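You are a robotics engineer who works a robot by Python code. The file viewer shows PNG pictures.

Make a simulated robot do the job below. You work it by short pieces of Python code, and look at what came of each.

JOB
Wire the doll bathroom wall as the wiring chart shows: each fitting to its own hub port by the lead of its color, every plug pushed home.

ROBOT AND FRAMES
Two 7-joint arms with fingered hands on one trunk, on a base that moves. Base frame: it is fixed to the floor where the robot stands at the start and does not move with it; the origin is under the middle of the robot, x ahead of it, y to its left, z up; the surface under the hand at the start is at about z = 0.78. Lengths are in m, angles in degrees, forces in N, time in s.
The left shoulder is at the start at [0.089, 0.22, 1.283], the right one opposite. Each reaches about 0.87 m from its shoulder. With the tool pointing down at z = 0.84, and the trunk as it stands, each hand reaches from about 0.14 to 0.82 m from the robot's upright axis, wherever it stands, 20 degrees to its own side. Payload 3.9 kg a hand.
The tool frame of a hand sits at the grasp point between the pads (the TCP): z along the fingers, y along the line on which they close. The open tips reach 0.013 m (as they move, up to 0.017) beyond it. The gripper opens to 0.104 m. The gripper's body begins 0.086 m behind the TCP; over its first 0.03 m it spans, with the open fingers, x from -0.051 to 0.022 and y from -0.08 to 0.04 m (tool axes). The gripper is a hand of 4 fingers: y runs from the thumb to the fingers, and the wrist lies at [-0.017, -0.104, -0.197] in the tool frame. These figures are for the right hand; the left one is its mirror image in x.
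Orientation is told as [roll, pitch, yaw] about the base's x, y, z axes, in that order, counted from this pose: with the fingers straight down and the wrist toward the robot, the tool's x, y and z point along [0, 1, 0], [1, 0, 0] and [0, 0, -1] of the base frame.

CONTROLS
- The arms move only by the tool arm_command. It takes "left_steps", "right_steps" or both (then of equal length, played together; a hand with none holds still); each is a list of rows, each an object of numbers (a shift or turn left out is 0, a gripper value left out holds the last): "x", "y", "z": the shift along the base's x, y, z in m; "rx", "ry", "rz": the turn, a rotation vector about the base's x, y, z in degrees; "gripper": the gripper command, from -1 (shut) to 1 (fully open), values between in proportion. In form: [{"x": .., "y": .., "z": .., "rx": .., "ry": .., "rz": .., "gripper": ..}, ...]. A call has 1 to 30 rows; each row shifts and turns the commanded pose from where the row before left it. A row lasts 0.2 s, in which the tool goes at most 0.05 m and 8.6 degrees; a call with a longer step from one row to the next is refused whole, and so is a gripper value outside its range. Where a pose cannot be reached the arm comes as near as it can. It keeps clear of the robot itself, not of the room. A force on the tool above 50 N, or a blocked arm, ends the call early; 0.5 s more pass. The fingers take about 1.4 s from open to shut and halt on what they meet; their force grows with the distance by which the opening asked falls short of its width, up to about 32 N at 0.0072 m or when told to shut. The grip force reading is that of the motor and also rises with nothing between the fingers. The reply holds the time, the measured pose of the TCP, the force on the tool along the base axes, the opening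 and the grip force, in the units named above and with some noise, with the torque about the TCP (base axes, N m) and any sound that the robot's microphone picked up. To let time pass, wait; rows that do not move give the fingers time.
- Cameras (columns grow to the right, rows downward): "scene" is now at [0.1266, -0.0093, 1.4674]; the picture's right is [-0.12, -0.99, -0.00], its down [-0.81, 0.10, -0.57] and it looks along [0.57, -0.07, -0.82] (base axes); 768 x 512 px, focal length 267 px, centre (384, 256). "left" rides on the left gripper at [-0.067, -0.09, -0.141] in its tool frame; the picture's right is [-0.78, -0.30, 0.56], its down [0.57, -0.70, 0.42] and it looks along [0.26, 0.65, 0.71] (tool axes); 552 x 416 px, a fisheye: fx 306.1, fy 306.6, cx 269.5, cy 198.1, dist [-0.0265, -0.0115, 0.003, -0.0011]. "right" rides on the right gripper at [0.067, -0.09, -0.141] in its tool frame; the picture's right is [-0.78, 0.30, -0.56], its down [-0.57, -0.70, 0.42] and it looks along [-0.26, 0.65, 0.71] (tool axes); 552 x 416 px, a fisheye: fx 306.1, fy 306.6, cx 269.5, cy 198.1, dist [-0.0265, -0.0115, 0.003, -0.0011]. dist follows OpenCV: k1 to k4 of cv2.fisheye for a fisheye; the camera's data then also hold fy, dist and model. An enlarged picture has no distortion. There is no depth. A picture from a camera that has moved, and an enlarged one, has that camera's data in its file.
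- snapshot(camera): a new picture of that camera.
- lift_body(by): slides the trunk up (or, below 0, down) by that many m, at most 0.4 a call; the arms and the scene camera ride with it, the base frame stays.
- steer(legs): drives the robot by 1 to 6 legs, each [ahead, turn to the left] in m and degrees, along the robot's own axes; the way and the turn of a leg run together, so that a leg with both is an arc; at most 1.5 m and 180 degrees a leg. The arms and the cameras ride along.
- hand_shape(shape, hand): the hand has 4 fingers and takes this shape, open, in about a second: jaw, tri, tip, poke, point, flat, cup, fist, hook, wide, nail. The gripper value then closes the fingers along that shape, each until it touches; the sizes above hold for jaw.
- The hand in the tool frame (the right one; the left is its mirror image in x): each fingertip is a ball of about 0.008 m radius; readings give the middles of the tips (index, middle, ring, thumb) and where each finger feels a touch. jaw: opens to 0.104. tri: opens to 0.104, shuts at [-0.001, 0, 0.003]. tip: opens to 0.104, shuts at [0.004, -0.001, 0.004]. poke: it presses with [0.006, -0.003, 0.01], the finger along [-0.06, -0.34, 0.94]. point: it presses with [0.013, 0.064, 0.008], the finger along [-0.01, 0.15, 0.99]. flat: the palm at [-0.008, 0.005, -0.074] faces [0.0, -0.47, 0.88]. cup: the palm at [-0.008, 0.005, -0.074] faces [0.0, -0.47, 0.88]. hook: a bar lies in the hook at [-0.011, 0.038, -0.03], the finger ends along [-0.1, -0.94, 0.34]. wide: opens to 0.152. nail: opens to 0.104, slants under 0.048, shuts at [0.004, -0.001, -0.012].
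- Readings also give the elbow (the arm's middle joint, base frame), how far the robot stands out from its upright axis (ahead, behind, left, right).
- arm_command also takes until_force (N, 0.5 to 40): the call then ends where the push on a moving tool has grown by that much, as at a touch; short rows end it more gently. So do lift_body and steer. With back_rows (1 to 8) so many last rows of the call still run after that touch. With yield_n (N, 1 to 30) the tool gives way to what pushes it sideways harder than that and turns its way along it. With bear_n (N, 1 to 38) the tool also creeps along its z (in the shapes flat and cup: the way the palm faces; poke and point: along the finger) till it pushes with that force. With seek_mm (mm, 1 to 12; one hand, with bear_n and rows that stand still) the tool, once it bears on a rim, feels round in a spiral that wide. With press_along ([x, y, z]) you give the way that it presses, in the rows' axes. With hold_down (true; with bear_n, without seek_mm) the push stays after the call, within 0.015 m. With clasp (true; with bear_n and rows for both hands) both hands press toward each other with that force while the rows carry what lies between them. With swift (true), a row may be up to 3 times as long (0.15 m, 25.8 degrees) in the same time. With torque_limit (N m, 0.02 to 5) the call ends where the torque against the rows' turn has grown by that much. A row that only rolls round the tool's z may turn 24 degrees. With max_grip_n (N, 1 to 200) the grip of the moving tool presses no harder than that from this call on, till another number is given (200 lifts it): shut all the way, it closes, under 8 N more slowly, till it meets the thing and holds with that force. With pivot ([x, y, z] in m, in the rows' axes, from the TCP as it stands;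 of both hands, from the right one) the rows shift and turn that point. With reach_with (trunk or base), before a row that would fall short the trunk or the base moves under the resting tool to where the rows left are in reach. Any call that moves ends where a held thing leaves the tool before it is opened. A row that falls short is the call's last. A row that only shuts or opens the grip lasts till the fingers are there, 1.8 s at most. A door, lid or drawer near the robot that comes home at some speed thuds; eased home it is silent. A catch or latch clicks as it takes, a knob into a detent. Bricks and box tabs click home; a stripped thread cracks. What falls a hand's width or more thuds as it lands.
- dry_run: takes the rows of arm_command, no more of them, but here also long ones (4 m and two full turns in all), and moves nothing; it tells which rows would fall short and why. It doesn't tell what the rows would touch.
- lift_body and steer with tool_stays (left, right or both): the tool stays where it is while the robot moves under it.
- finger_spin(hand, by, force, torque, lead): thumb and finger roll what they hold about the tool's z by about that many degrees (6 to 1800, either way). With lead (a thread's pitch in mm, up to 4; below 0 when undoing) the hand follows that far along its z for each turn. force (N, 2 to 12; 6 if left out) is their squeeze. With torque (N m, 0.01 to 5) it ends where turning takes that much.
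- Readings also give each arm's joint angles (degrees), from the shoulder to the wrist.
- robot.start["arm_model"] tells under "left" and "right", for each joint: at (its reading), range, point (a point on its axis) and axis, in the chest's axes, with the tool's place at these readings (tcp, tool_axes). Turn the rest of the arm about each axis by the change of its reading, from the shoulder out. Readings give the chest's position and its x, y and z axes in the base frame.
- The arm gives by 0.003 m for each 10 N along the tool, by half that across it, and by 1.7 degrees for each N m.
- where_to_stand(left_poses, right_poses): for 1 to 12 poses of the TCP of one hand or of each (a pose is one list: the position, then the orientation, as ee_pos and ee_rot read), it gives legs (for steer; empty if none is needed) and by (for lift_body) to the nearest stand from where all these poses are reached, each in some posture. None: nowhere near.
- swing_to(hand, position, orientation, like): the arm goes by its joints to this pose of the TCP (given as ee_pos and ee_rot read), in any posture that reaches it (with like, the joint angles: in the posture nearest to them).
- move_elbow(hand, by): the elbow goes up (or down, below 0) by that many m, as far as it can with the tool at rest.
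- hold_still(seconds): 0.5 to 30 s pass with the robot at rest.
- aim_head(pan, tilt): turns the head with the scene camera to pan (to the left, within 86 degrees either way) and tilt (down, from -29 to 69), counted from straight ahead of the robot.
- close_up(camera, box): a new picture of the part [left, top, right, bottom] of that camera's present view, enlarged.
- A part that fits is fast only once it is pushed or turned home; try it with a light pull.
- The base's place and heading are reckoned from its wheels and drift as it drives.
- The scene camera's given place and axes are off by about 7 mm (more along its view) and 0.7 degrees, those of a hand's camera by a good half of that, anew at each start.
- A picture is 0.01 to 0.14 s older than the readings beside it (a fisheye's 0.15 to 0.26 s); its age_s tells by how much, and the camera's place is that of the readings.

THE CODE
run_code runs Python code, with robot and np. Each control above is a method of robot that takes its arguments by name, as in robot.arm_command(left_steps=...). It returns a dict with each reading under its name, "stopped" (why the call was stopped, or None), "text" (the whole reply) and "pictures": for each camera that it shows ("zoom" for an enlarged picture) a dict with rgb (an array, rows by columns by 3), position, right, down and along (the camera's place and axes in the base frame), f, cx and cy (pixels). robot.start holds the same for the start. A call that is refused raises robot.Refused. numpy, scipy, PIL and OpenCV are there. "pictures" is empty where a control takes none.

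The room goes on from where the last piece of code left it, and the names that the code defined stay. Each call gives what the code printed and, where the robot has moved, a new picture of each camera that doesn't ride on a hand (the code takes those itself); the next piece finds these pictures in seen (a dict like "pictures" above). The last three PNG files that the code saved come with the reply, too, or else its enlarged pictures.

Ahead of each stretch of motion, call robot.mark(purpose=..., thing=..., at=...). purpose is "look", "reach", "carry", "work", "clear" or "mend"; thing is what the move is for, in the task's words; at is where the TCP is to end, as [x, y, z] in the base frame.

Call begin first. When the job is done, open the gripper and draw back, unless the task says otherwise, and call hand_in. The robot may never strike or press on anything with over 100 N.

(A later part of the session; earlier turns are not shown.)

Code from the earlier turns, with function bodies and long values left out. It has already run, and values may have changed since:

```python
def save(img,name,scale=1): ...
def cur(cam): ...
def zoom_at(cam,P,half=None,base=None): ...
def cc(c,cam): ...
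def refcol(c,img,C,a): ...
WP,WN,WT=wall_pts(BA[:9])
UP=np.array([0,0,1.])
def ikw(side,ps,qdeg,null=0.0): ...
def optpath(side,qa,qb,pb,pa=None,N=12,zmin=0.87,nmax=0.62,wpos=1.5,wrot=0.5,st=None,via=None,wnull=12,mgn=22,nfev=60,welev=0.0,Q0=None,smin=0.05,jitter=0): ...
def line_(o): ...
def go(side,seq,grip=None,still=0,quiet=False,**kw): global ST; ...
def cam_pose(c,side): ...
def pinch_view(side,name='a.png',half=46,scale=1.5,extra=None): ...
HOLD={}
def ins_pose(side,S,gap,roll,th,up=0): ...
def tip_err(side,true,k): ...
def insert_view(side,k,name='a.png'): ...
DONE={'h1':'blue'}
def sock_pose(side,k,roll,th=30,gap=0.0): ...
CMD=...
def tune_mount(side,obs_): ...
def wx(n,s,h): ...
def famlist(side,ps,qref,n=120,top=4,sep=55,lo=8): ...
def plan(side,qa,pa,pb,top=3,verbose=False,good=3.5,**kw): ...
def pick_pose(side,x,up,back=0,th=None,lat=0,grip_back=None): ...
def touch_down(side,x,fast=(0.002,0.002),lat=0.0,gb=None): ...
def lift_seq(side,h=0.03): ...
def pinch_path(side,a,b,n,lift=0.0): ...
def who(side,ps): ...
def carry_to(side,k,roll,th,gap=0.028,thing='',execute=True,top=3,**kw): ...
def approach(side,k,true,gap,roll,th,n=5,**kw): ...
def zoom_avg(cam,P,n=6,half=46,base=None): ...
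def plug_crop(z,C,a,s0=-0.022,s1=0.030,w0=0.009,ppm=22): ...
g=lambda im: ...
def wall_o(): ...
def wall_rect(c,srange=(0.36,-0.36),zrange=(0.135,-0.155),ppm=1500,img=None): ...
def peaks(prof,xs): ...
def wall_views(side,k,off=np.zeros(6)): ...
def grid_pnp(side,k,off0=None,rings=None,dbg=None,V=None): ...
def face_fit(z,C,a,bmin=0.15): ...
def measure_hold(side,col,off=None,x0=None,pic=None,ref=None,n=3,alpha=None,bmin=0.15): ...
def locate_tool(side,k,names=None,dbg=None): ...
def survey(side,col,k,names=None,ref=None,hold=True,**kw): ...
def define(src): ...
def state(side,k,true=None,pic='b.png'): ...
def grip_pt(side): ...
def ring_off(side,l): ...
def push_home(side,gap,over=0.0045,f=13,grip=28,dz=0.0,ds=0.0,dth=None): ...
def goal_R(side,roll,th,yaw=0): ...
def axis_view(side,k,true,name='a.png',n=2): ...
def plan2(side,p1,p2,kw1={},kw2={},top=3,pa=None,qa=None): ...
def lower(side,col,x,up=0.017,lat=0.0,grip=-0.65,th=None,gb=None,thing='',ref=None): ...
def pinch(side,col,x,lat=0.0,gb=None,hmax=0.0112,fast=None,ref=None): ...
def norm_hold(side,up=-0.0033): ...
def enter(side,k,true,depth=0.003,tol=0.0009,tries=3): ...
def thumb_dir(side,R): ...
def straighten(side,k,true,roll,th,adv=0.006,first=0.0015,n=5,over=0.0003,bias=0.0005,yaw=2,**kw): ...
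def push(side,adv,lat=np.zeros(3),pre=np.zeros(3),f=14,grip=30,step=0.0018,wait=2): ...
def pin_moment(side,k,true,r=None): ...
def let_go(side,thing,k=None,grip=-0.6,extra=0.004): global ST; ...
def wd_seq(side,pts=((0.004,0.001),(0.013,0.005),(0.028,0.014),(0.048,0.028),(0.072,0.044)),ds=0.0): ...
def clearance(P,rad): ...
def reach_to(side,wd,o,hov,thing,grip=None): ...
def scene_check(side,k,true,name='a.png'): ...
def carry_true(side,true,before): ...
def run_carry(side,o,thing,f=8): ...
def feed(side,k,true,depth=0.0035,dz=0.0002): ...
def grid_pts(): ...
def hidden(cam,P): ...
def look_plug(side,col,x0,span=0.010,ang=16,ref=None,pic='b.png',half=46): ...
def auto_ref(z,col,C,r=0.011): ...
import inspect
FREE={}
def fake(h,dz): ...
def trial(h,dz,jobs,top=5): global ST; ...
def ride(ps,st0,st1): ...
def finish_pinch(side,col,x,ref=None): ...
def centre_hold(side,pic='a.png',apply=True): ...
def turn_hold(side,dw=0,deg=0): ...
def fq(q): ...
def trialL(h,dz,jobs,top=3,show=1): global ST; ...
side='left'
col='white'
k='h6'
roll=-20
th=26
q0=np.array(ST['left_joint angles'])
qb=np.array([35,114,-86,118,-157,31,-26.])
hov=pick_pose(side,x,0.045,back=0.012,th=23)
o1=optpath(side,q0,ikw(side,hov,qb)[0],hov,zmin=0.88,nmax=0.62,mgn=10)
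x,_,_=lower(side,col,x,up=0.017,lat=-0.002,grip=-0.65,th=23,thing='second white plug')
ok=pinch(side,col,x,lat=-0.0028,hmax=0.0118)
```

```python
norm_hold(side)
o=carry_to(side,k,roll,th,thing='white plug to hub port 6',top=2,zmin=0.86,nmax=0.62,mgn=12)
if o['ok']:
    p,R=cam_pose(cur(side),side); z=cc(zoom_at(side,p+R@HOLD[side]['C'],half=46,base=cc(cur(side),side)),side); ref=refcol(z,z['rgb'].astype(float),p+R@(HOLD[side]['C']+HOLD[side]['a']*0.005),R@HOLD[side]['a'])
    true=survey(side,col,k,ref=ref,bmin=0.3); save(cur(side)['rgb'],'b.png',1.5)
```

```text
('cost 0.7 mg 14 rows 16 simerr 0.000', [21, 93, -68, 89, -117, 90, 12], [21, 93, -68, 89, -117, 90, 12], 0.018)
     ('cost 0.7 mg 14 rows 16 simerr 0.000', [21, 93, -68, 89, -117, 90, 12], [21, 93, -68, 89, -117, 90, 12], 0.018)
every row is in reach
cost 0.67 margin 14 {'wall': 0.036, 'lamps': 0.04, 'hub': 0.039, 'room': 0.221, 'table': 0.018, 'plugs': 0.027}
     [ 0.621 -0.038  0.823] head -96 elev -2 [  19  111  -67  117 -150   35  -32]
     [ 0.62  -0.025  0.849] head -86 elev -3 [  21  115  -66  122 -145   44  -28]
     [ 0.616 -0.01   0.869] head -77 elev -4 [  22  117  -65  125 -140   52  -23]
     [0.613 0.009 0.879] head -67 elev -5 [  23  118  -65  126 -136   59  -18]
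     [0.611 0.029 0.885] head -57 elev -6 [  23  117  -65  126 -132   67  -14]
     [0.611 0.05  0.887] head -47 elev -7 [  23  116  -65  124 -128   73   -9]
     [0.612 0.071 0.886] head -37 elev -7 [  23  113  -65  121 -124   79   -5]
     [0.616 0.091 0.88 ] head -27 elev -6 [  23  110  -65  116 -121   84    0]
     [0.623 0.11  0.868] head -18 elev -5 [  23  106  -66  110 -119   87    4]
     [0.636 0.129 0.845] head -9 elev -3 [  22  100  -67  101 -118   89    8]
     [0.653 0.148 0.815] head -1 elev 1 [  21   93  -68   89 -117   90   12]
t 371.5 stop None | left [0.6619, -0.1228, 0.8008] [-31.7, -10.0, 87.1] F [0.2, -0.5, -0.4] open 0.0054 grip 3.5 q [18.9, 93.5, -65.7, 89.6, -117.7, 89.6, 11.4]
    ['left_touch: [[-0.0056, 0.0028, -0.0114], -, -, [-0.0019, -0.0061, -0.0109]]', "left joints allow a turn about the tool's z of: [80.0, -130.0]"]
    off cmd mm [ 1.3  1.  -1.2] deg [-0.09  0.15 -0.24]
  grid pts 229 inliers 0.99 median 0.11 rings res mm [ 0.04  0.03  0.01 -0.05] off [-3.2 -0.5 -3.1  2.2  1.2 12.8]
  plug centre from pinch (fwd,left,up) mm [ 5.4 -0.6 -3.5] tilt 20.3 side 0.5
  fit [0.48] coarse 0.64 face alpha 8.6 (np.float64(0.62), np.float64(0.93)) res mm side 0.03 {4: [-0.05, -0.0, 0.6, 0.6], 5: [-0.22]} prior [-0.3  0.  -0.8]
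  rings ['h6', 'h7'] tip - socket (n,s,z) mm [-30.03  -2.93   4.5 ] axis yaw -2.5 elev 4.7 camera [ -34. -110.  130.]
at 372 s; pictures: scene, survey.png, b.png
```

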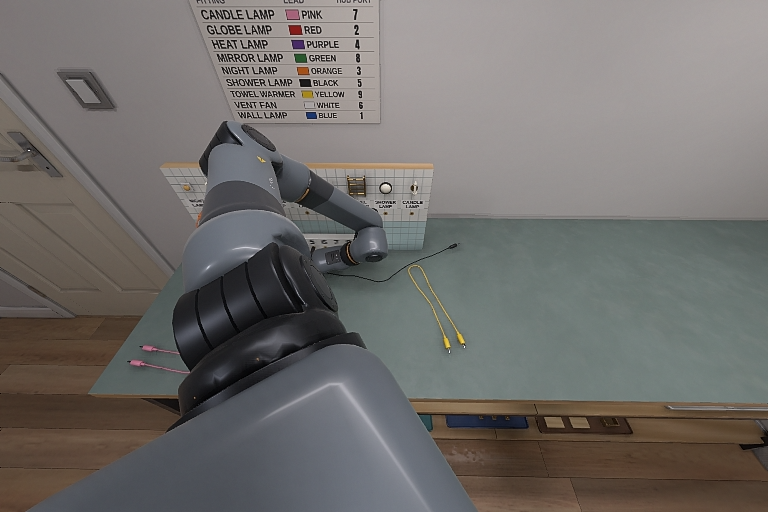

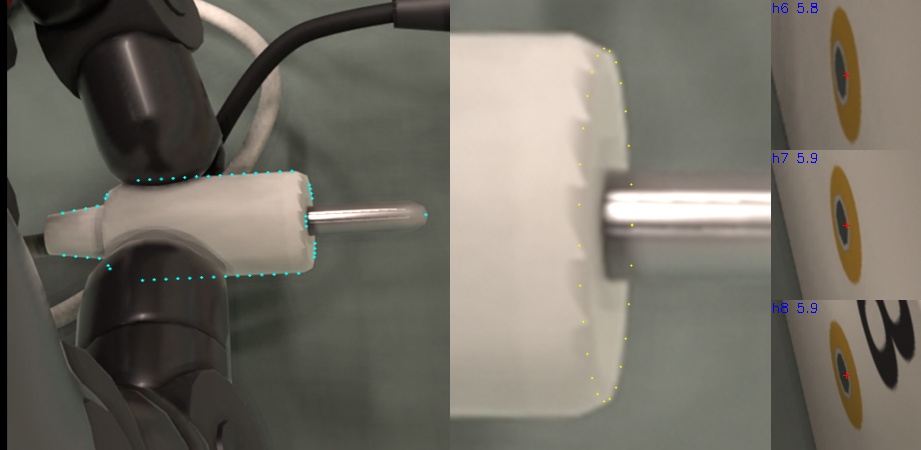

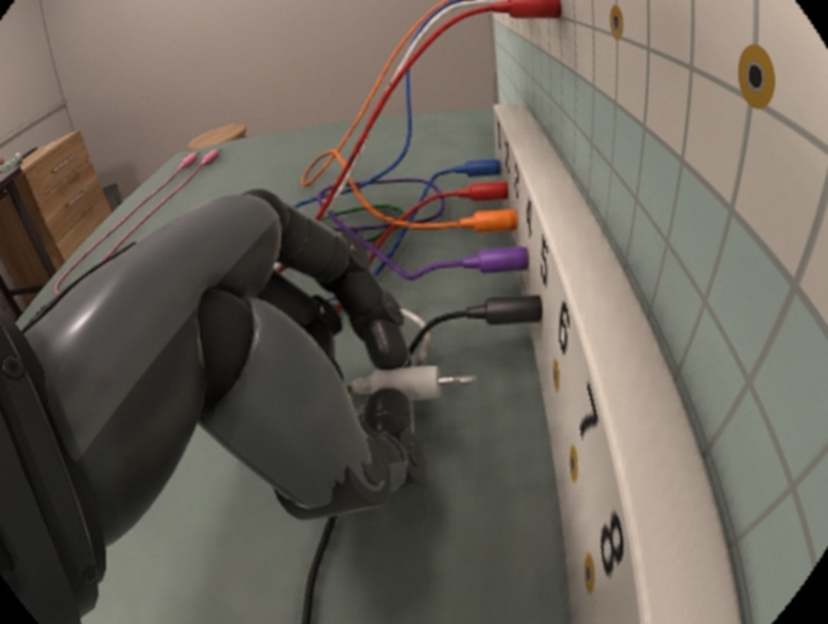

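```python
th=26.5; print(who(side,ins_pose(side,WP[k],-0.0035,roll,th)),who(side,ins_pose(side,WP[k],-0.018,roll,33)))
robot.mark(purpose='carry',thing='white plug to hub port 6',at=[float(v) for v in ins_pose(side,WP[k],0.004,roll,th)[0]])
approach(side,k,true,0.004,roll,th,n=6,until_force=2.5)
true=survey(side,col,k,ref=ref,bmin=0.3); insert_view(side,k,'b.png')
```

```text
[(1, 1, 'plugs'), (7, 9, 'wall'), (14, 3, 'hub')] [(-5, 1, 'plugs'), (0, 3, 'hub'), (8, 4, 'hub')]
t 373.7 stop None | left [0.6871, -0.1324, 0.7953] [-32.6, -9.7, 87.8] F [0.3, -0.1, -0.4] open 0.0054 grip 3.5 q [19.8, 90.9, -65.5, 83.0, -118.8, 88.6, 8.3]
    ['left_touch: [[-0.0049, 0.0028, -0.0102], -, -, [-0.0016, -0.0076, -0.0097]]', "left joints allow a turn about the tool's z of: [80.0, -130.0]"]
    off cmd mm [ 1.4 -0.5 -1.6] deg [-0.06  0.29 -0.1 ]
  grid pts 155 inliers 0.98 median 0.07 rings res mm [ 0.18 -0.04] off [-0.1 -0.6  0.2  0.5 -1.4 -0.6]
  plug centre from pinch (fwd,left,up) mm [ 5.5 -0.6 -3.5] tilt 22.7 side 1.5
  fit [0.48] coarse 0.74 face alpha 6.0 (np.float64(0.7), np.float64(0.94)) res mm side 0.03 {4: [-0.03, -0.02, 0.59, 0.59], 5: [-0.22]} prior [-0.2 -0.  -0.8]
  rings ['h8'] tip - socket (n,s,z) mm [-0.86  3.48 -5.27] axis yaw 0.4 elev 4.4 camera [  -7. -104.  121.]
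at 374 s; pictures: scene, survey.png, b.png
```

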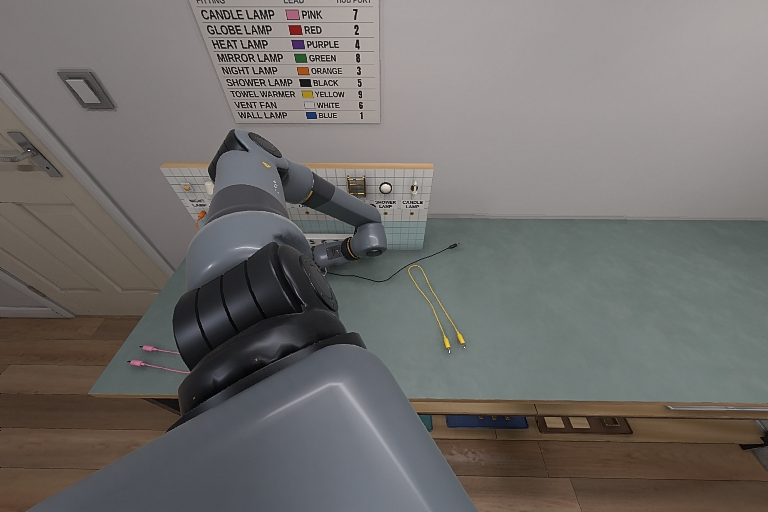

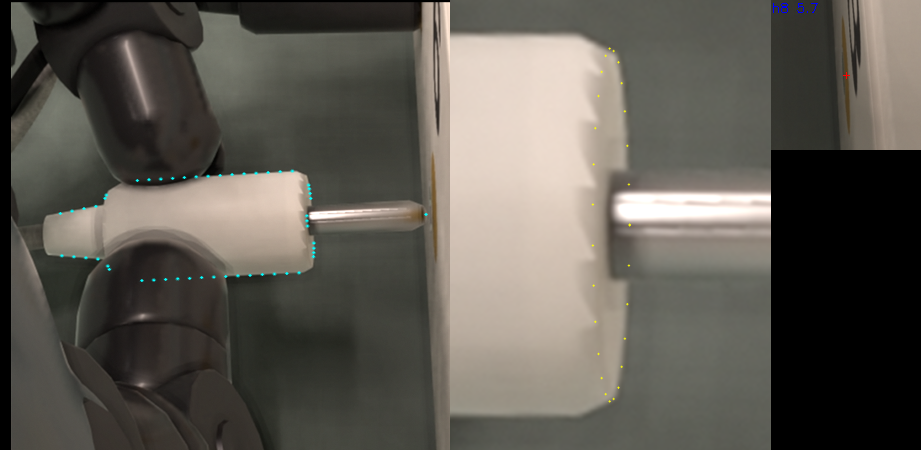

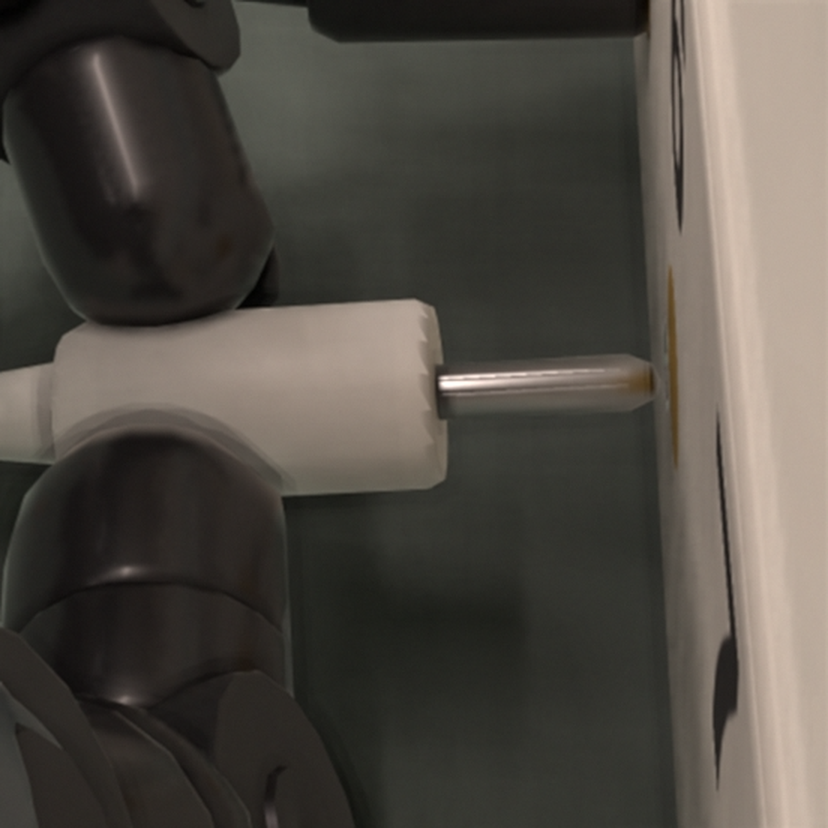

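```python
b=cur(side); print({k_:v for k_,v in b.items() if k_ not in('rgb',)})
true=survey(side,col,k,ref=ref,bmin=0.3,hold=False)
r=robot.snapshot(camera='left'); print(r['text'][:600])
scene_check(side,k,true,'a.png'); insert_view(side,k,'b.png')
```

```text
{'position': array([ 0.6624, -0.2458,  0.9332]), 'right': array([ 0.9422, -0.3201, -0.0985]), 'down': array([-0.2745, -0.5696, -0.7748]), 'along': array([ 0.1919,  0.7571, -0.6246]), 'f': 306.1, 'cx': 269.5, 'cy': 198.1, 'fy': 306.6, 'dist': array([-0.0265, -0.0115,  0.003 , -0.0011]), 'model': 'fisheye', 'age_s': 0.244}
  grid pts 156 inliers 0.98 median 0.07 rings res mm [ 0.17 -0.04] off [-0.1 -0.6  0.2  0.6 -1.4 -0.7]
  rings ['h8'] tip - socket (n,s,z) mm [-0.86  3.49 -5.27] axis yaw 0.4 elev 4.4 camera [  -7. -104.  121.]
taken
at 374 s; pictures: a.png, b.png
```

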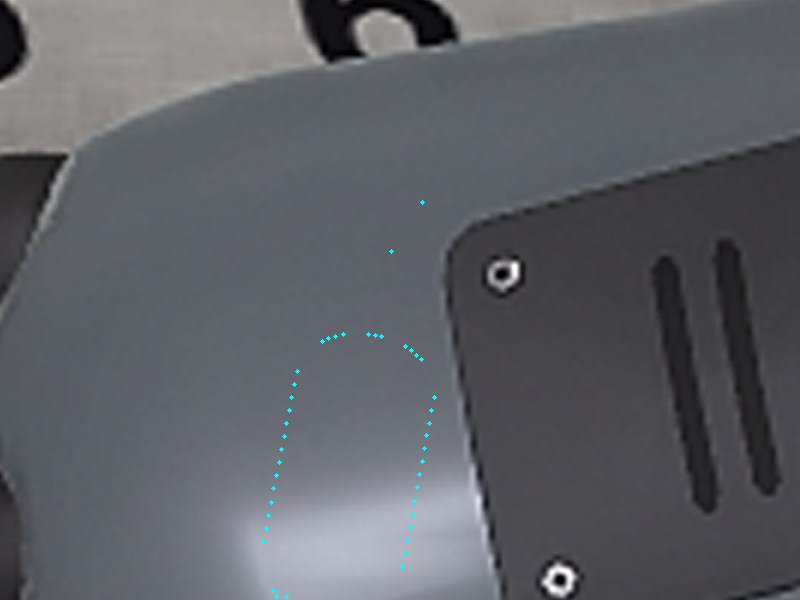

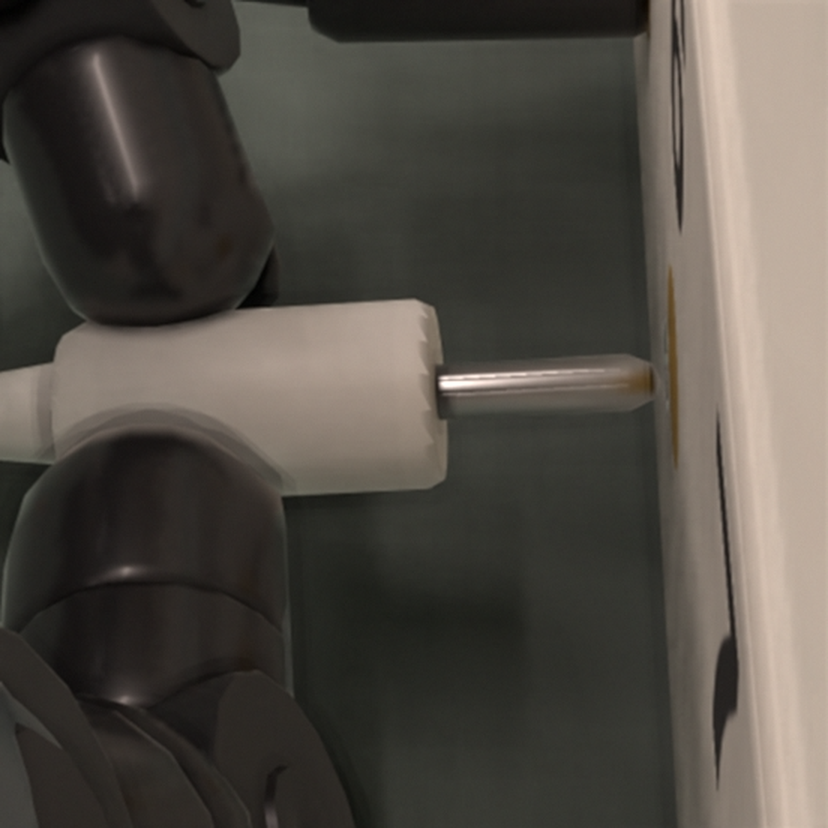

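```python
e=tip_err(side,true,k); p0,R_0=CMD[side]; lat=-WT*e[1]+UP*(0.0002-e[2]); a0=-e[0]-0.002
go(side,[(p0+lat*0.25+WN*a0*0.8,R_0),(p0+lat*0.7+WN*a0,R_0),(p0+lat+WN*a0,R_0)],still=1,until_force=2.5)
true=survey(side,col,k,ref=ref,bmin=0.3); insert_view(side,k,'b.png')
define(inspect.getsource(run_carry).replace("grip=-1,max_grip_n=f","grip=-1,still=1,max_grip_n=f"))
define(inspect.getsource(approach).replace("go(side,seq,**kw)","go(side,seq,still=1,**kw)"))
define(inspect.getsource(feed).replace("go(side,seq,until_force","go(side,seq,still=1,until_force"))
define(inspect.getsource(straighten).replace("go(side,seq,**kw)","go(side,seq,still=1,**kw)"))
define(inspect.getsource(lower).replace("vp=0.015),grip=grip)","vp=0.015),grip=grip,still=1)"))
define(inspect.getsource(reach_to).replace("go(side,rows,grip=grip)","go(side,rows,grip=grip,still=1)"))
```

```text
t 374.7 stop None | left [0.6844, -0.134, 0.8025] [-32.6, -9.7, 87.8] F [0.2, -0.9, 0.5] open 0.0054 grip 3.5 q [20.0, 91.7, -65.3, 84.3, -118.4, 89.3, 8.6]
    ['left_touch: [[-0.0056, 0.0029, -0.0099], -, -, [-0.0019, -0.0068, -0.0107]]', "left joints allow a turn about the tool's z of: [80.0, -130.0]"]
    off cmd mm [1.2 0.6 0.1] deg [-0.06  0.29 -0.1 ]
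  grid pts 213 inliers 0.98 median 0.09 rings res mm [ 0.12  0.12  0.11 -0.11  0.1  -0.11] off [-0.4 -0.7  0.7  1.5 -1.  -1.1]
  plug centre from pinch (fwd,left,up) mm [ 5.5 -0.6 -3.5] tilt 22.7 side 1.5
  fit [0.48] coarse 0.73 face alpha 6.0 (np.float64(0.73), np.float64(0.94)) res mm side 0.03 {4: [-0.02, -0.01, 0.6, 0.6], 5: [-0.17]} prior [-0.2  0.1 -0.8]
  rings ['h6', 'h7', 'h8'] tip - socket (n,s,z) mm [-3.21  0.76  0.73] axis yaw 0.3 elev 4.5 camera [  -9. -107.  127.]
at 375 s; pictures: scene, survey.png, b.png
```

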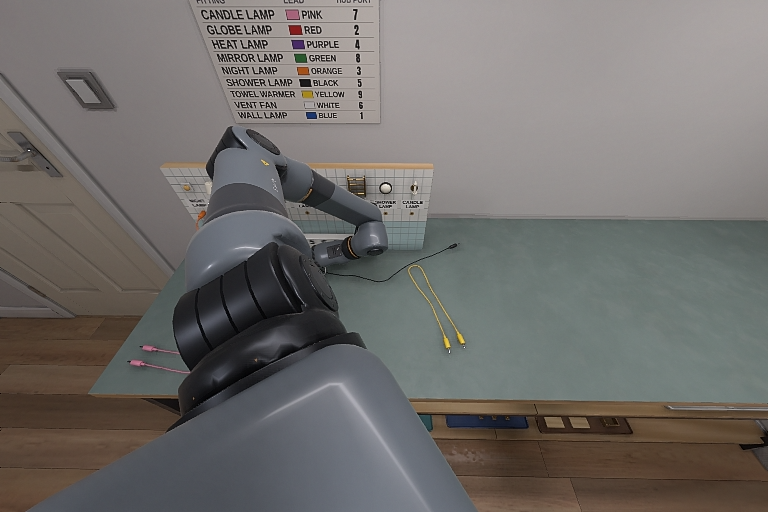

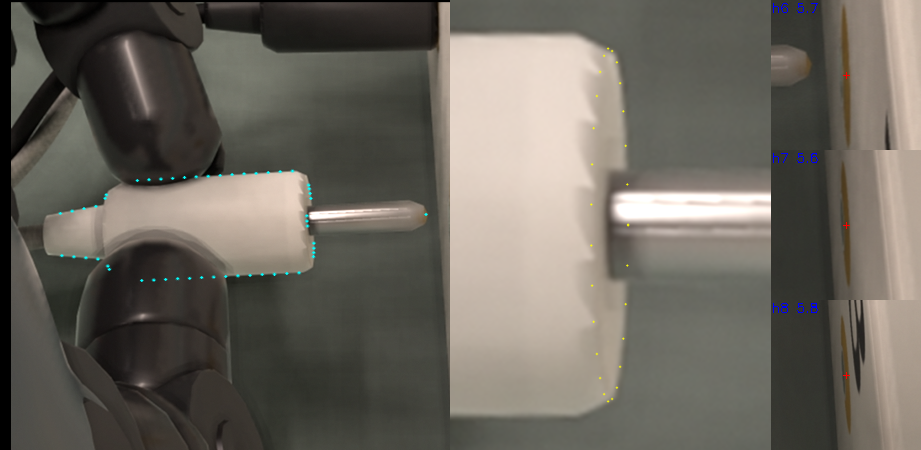

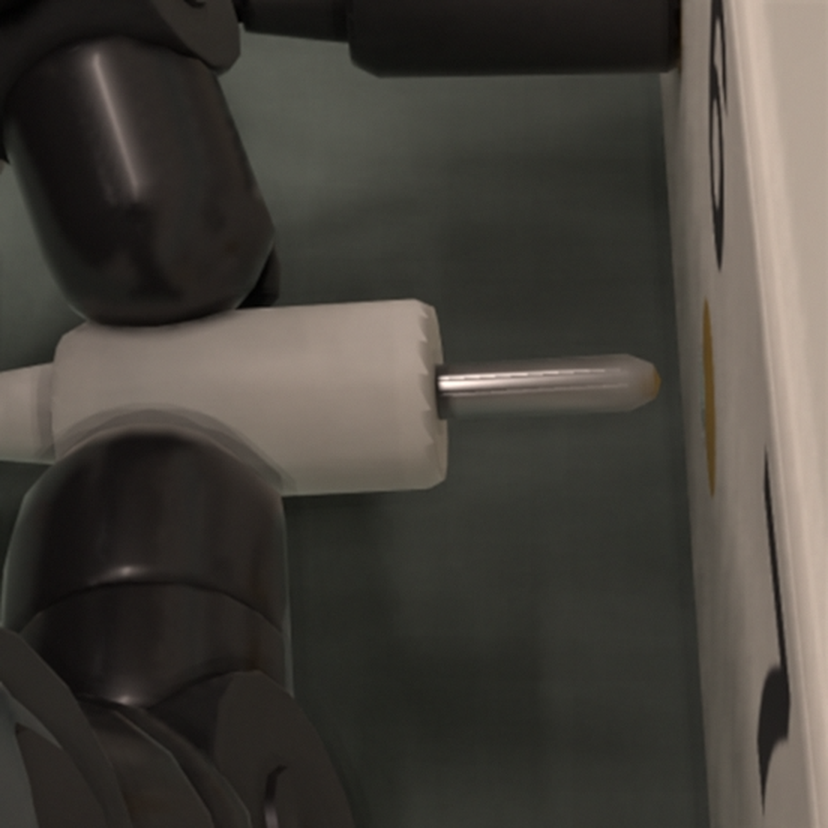

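```python
im,z,_=measure_hold(side,col,ref=ref,bmin=0.3,alpha=7.1); print(tip_err(side,true,k)*1000)
robot.mark(purpose='work',thing='white plug into hub port 6',at=[float(v) for v in ins_pose(side,WP[k],-0.014,roll,th+6)[0]])
feed(side,k,true)
true=state(side,k,pic='b.png'); axis_view(side,k,true)
```

```text
plug centre from pinch (fwd,left,up) mm [ 5.5 -0.6 -3.5] tilt 21.7 side 1.1
  fit [0.46] coarse 0.70 face alpha 7.1 (np.float64(0.72), np.float64(0.94)) res mm side 0.03 {4: [-0.05, -0.02, 0.6, 0.6], 5: [-0.16]} prior [-0.3 -0.  -0.8]
[-3.223   0.3968  1.1635]
t 376.4 stop None | left [0.6893, -0.1368, 0.8007] [-32.6, -9.7, 87.8] F [-2.1, 0.1, -0.1] open 0.0054 grip 3.9 q [20.4, 91.0, -65.2, 82.7, -118.6, 89.2, 7.6]
    ['left_touch: [[-0.0048, 0.0028, -0.0105], -, -, [-0.0017, -0.0075, -0.0096]]', "left joints allow a turn about the tool's z of: [80.0, -130.0]"]
    off cmd mm [ 0.1  0.9 -0.7] deg [-0.06  0.29 -0.1 ]
  grid pts 148 inliers 0.96 median 0.10 rings res mm [] off [-1.4  0.3  0.7  0.2  1.5 -3.2]
  free-hold tip [ 2.5  -0.25  0.25] grip point [-28.62  -0.07  -2.6 ] F(n,s,z) [-2.  -0.8 -0.1] [(3, 1, 'plugs'), (7, 9, 'wall'), (14, 3, 'hub')]
  index, thumb [array([-29.2,   9.3,   2.9]), array([-28. , -11.9,  -2.7])]
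at 376 s; pictures: scene, b.png, a.png
```

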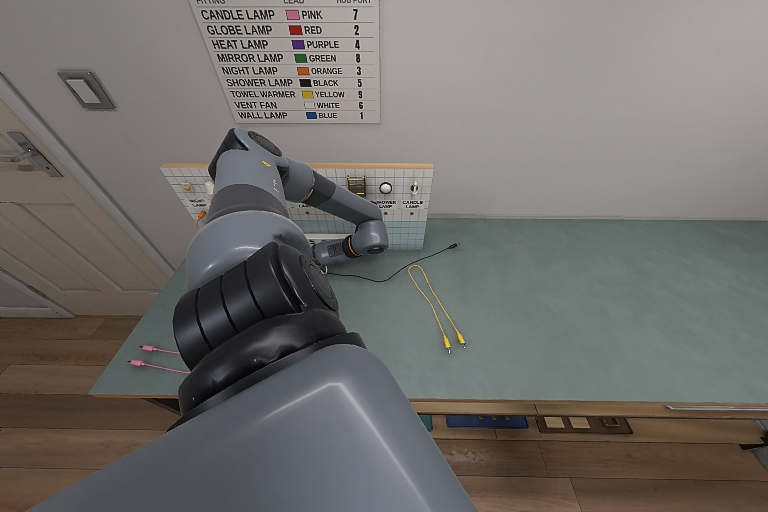

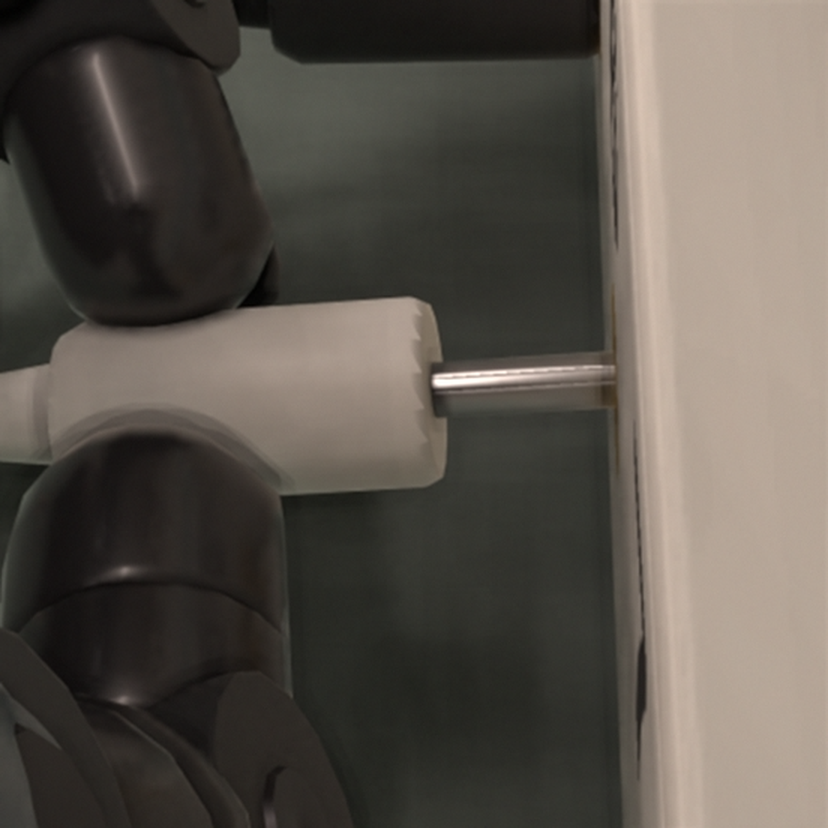

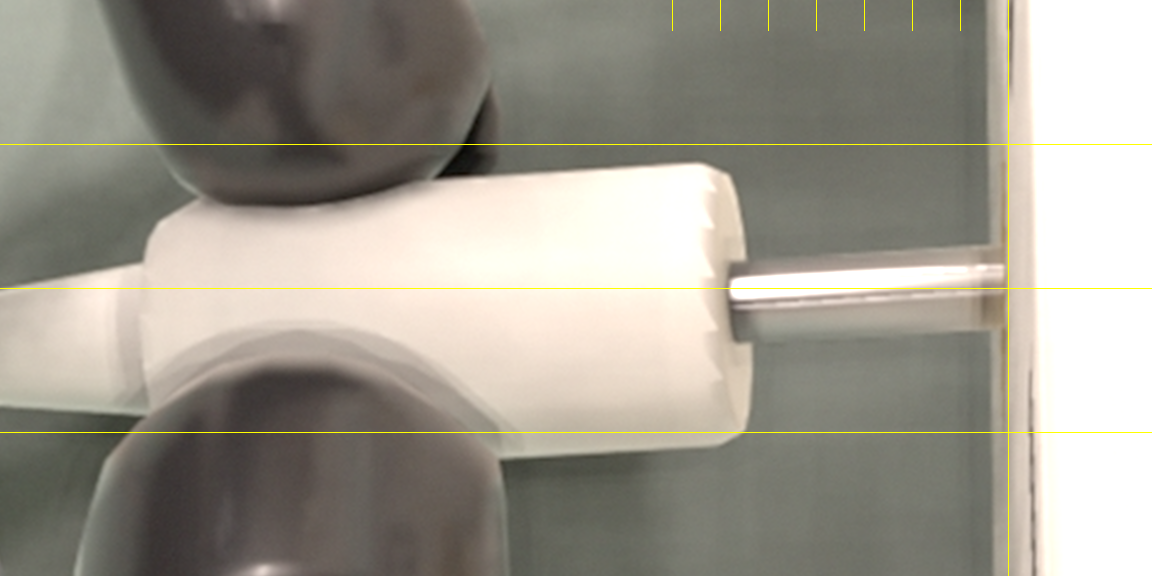

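```python
straighten(side,k,true,-23,th+5,adv=0.003,first=0.0005,n=4,over=0.0005,bias=0.0003,yaw=0,until_force=6.5)
true=state(side,k,pic=None); axis_view(side,k,true); pin_moment(side,k,true)
```

```text
t 377.9 stop None | left [0.6926, -0.1375, 0.8033] [-37.5, -11.2, 85.6] F [-3.5, 1.2, -0.3] open 0.0049 grip 7.7 q [20.9, 90.2, -66.3, 84.7, -124.5, 91.1, 11.4]
    ['left_touch: [[-0.0042, 0.0028, -0.0095], -, -, [-0.0022, -0.0087, -0.0073]]', "left joints allow a turn about the tool's z of: [70.0, -120.0]"]
    off cmd mm [-0.2  1.6 -1.4] deg [-0.03  0.2  -0.06]
  grid pts 241 inliers 0.99 median 0.10 rings res mm [ 0.09  0.06  0.07 -0.09  0.01 -0.15] off [ 0.1  0.6  0.4  1.8  0.1 -2. ]
  free-hold tip [ 5.5  -2.19  5.63] grip point [-25.29  -0.15   0.63] F(n,s,z) [-3.7 -0.3 -0.3] [(5, 1, 'plugs'), (13, 3, 'hub'), (20, 4, 'hub')]
  index, thumb [array([-25.8,   8.9,   6.6]), array([-26.6, -12.1,  -0.7])]
  F [-3.7 -0.3 -0.3] moment on pin (n,s,z) [0.022 0.012 0.005] -> shift ds -0.2 dz 0.3 mm
at 378 s; pictures: scene, a.png
```

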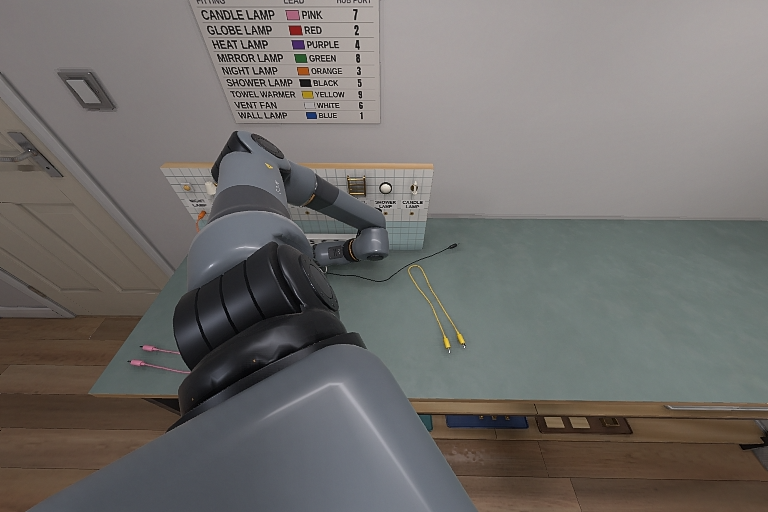

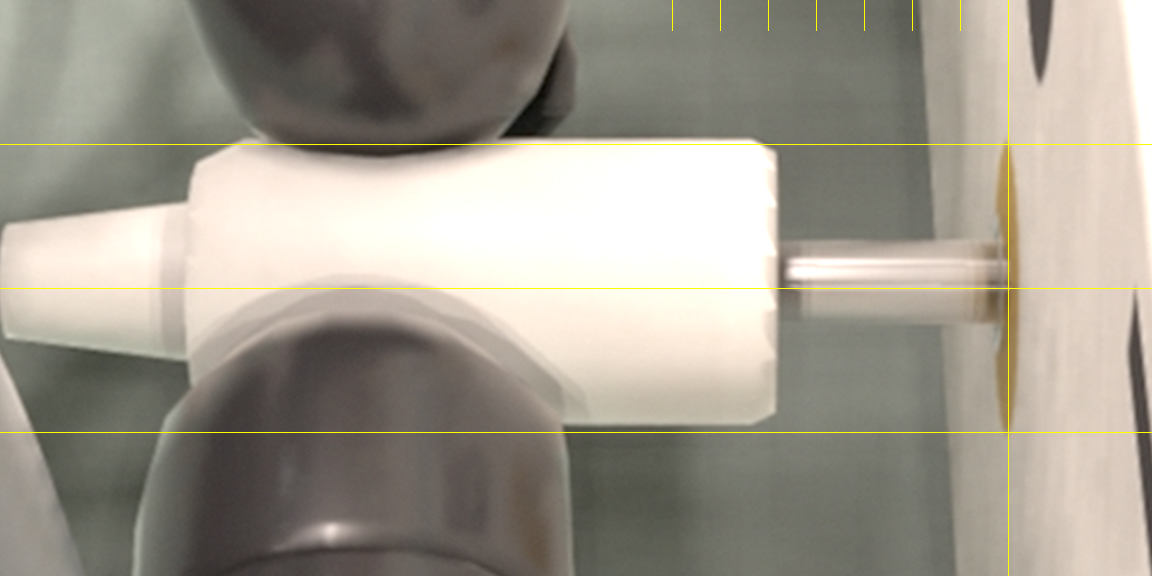

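```python
td=thumb_dir(side,true[1])
r=push(side,0.009,lat=td*0.0018,pre=td*0.0007,grip=21,f=10)
true=state(side,k,pic=None); axis_view(side,k,true); pin_moment(side,k,true)
```

```text
t 379.6 stop None | left [0.6979, -0.1396, 0.805] [-37.5, -11.2, 85.9] F [-5.6, 5.7, -0.2] open 0.0024 grip 20.7 q [21.3, 89.5, -66.2, 82.9, -124.6, 91.1, 10.3]
    ['left_touch: [[-0.0062, 0.0027, -0.0067], -, -, [-0.0001, -0.0056, -0.0084]]', "left joints allow a turn about the tool's z of: [70.0, -120.0]"]
    off cmd mm [-2.2  5.2  1.2] deg [-0.03  0.2   0.24]
  torque [0.0, -0.04, 0.07]
  grid pts 184 inliers 0.97 median 0.08 rings res mm [ 0.12  0.18  0.1  -0.02  0.07 -0.11] off [-0.5 -0.8  0.6  1.1  0.9 -1. ]
  free-hold tip [10.29 -1.22  4.9 ] grip point [-20.51   0.71  -0.05] F(n,s,z) [-7.4  3.  -0.2] [(3, 1, 'plugs'), (8, 3, 'hub'), (15, 4, 'hub')]
  index, thumb [array([-20.4,  10.4,   5.5]), array([-24.8,  -9. ,  -2.9])]
  F [-7.4  3.  -0.2] moment on pin (n,s,z) [0.041 0.025 0.044] -> shift ds -1.8 dz 0.7 mm
at 380 s; pictures: scene, a.png
```

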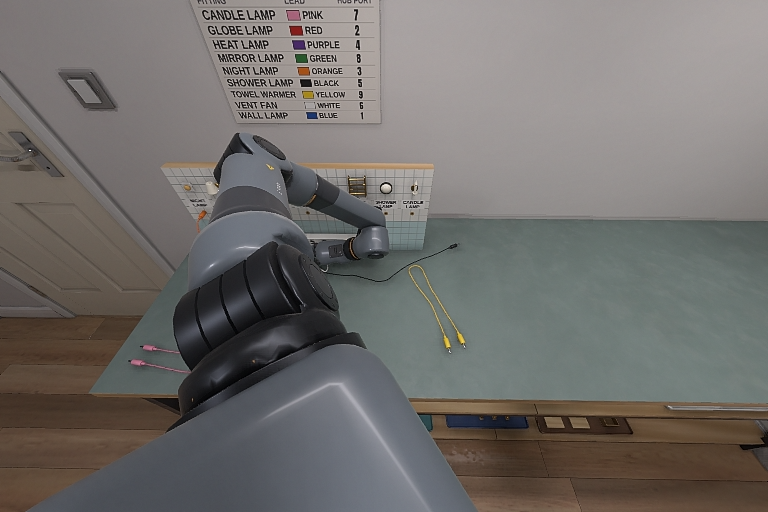

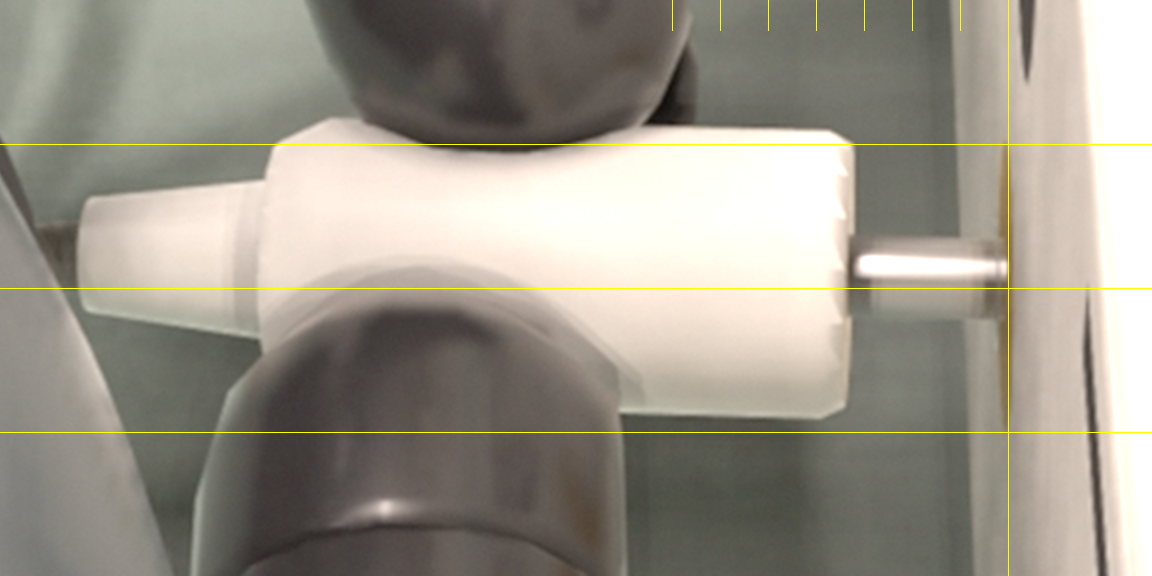

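```python
r=push(side,0.008,lat=td*0.0012+UP*0.0005,pre=td*0.0014+UP*0.0005,grip=21,f=10,wait=1)
true=state(side,k,pic=None); axis_view(side,k,true); pin_moment(side,k,true)
```

```text
t 381.0 stop None | left [0.7049, -0.1436, 0.8039] [-37.6, -11.4, 86.0] F [-8.0, 7.3, 0.4] open 0.0024 grip 21.2 q [21.8, 88.7, -66.1, 81.0, -124.8, 90.9, 9.0]
    ['left_touch: [[-0.0063, 0.0033, -0.0076], -, -, [0.0014, -0.0054, -0.0104]]', "left joints allow a turn about the tool's z of: [70.0, -130.0]", 'heard: snap']
    off cmd mm [-1.6  6.6  0.1] deg [0.17 0.09 0.32]
  torque [-0.1, -0.03, 0.07]
  grid pts 138 inliers 0.60 median 1.02 rings res mm [] off [  1.3   2.4   8.2  27.2  -5.3 -18.9]
  (locator not trusted)
  free-hold tip [18.71 -2.2   4.21] grip point [-12.09  -0.26  -0.71] F(n,s,z) [-10.3   3.5   0.4] [(0, 3, 'hub'), (3, 1, 'plugs'), (6, 9, 'wall')]
  index, thumb [array([-12. ,   9.4,   4.8]), array([-17.7, -10.4,  -2.9])]
  F [-10.3   3.5   0.4] moment on pin (n,s,z) [-0.045  0.036  0.067] -> shift ds -2.7 dz 1.0 mm
at 381 s; pictures: scene, a.png
```

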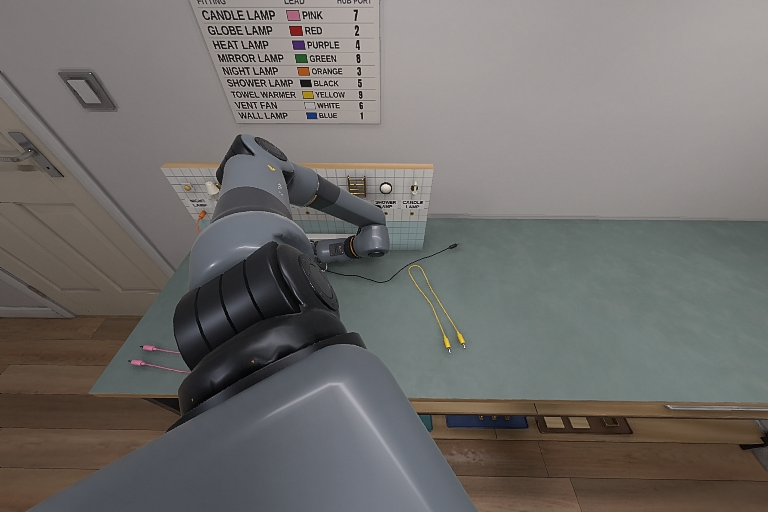

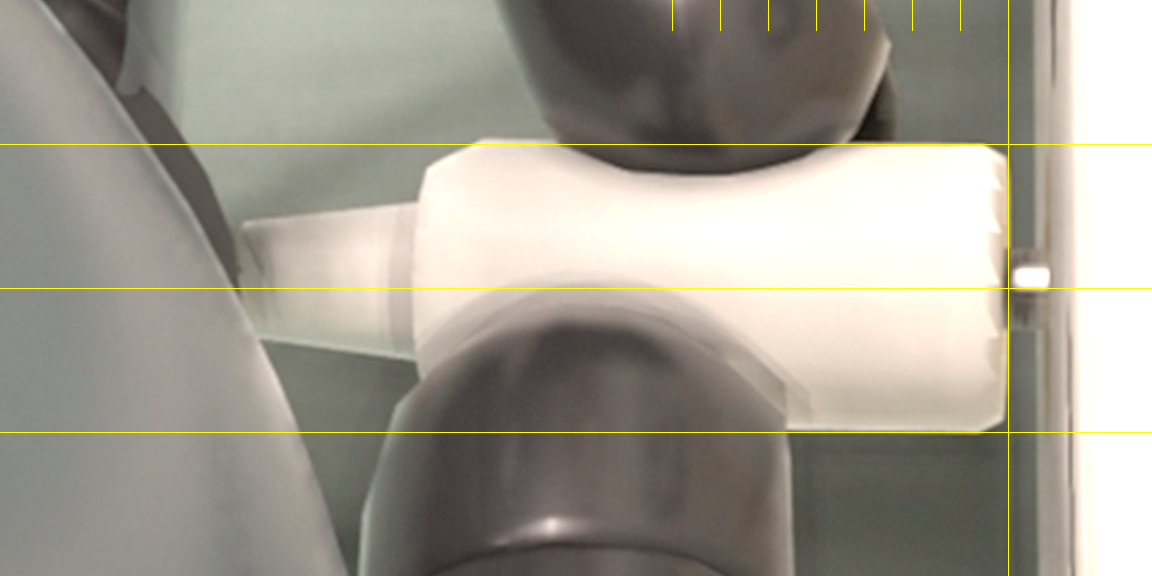

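```python
p0,R_0=CMD[side]; r=go(side,[(p0+WN*0.0015+td*0.0003,R_0)],still=1,grip=-1,max_grip_n=21,until_force=6)
insert_view(side,k,'b.png')
```

```text
t 381.6 stop None | left [0.7051, -0.1437, 0.804] [-37.5, -11.2, 86.0] F [-9.2, 10.3, -1.9] open 0.0024 grip 20.6 q [21.8, 88.7, -66.1, 80.8, -124.7, 90.9, 8.8]
    ['left_touch: [[-0.0055, 0.0039, -0.0088], -, -, [0.0006, -0.0048, -0.011]]', "left joints allow a turn about the tool's z of: [70.0, -130.0]"]
    off cmd mm [-2.6  7.4  0.4] deg [-0.03  0.2   0.34]
at 382 s; pictures: scene, b.png
```

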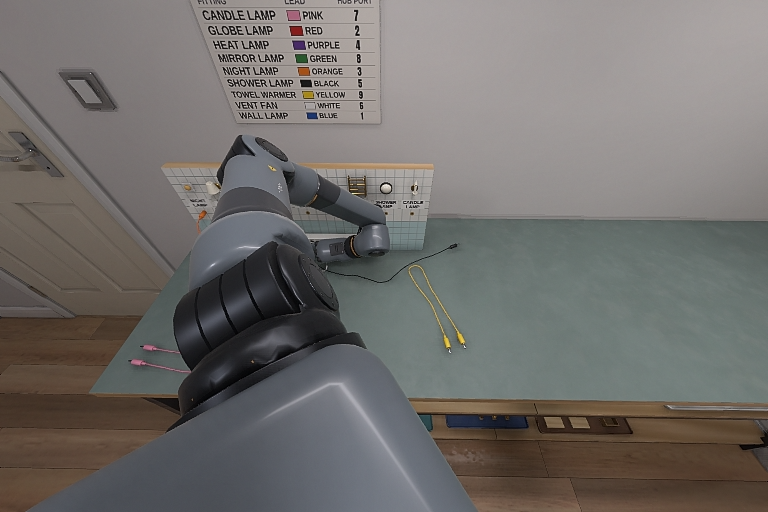

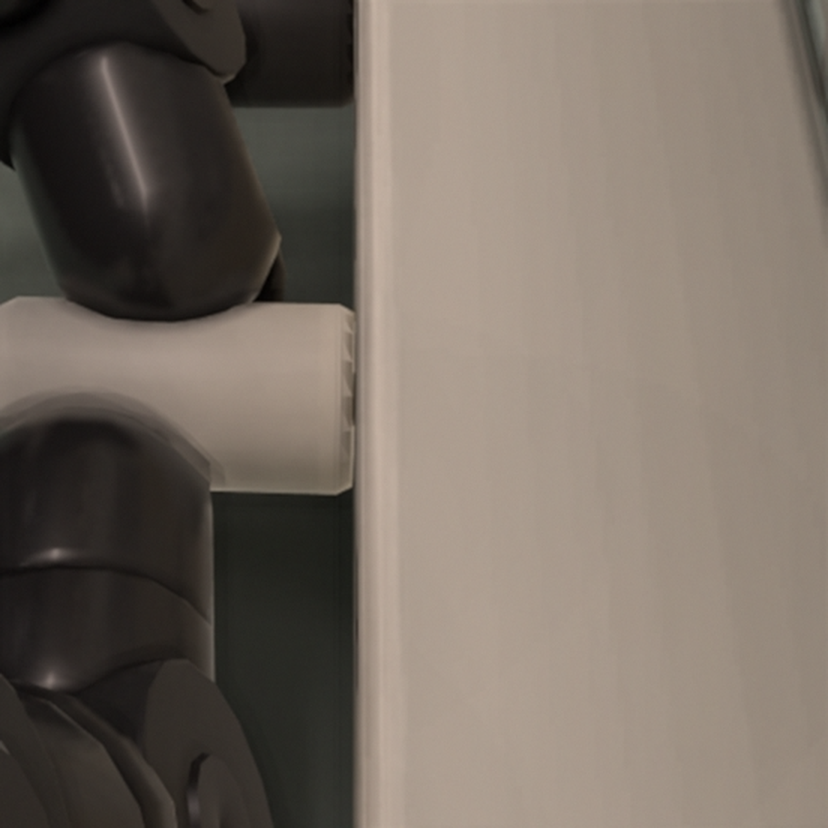

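```python
DONE['h6']='white'; let_go(side,'white plug in hub port 6')
col='pink'; k='h7'; roll=-21; th=26.5; BACK=0.0075
wd=wd_seq(side); print([who(side,w_)[0] for w_ in wd])
OPT={}
for nm in('p1','p2'):
    _,n,s,hh=FREE[nm]; x=wx(n,s,hh); hov=pick_pose(side,x,0.045,back=0.02); print(nm)
    OPT[nm]=plan2(side,hov,sock_pose(side,k,roll,th,0.045),kw1=dict(zmin=0.90,nmax=0.58),kw2=dict(zmin=0.90,nmax=0.58),pa=wd[-1])
```

```text
t 383.5 stop None | left [0.7011, -0.1425, 0.8027] [-37.6, -11.1, 85.7] F [0.4, 0.8, 1.0] open 0.0213 grip 0.1 q [21.4, 89.3, -66.1, 82.3, -124.8, 90.8, 9.9]
    ["left joints allow a turn about the tool's z of: [70.0, -120.0]"]
[(5, 1, 'plugs'), (10, 1, 'plugs'), (24, 1, 'plugs'), (40, 3, 'plugs'), (61, 3, 'table')]
p1
  reach ('cost 1.0 mg 19 rows 16 simerr 0.000', [-1, 108, -126, 89, 2, 37, -29], [0, 108, -127, 89, 2, 37, -29], 0.034) 
     then ('cost 1.3 mg 19 rows 17 simerr 0.000', [24, 89, -66, 88, -119, 96, 13], [22, 89, -64, 88, -119, 96, 13], 0.019)
p2
  reach ('cost 1.2 mg 19 rows 17 simerr 0.000', [-4, 108, -126, 94, 8, 32, -36], [-3, 108, -128, 94, 8, 32, -36], 0.034) 
     then ('cost 1.4 mg 18 rows 18 simerr 0.000', [22, 89, -64, 88, -119, 96, 13], [21, 88, -63, 88, -120, 97, 13], 0.019)
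at 383 s; pictures: scene, b.png
```

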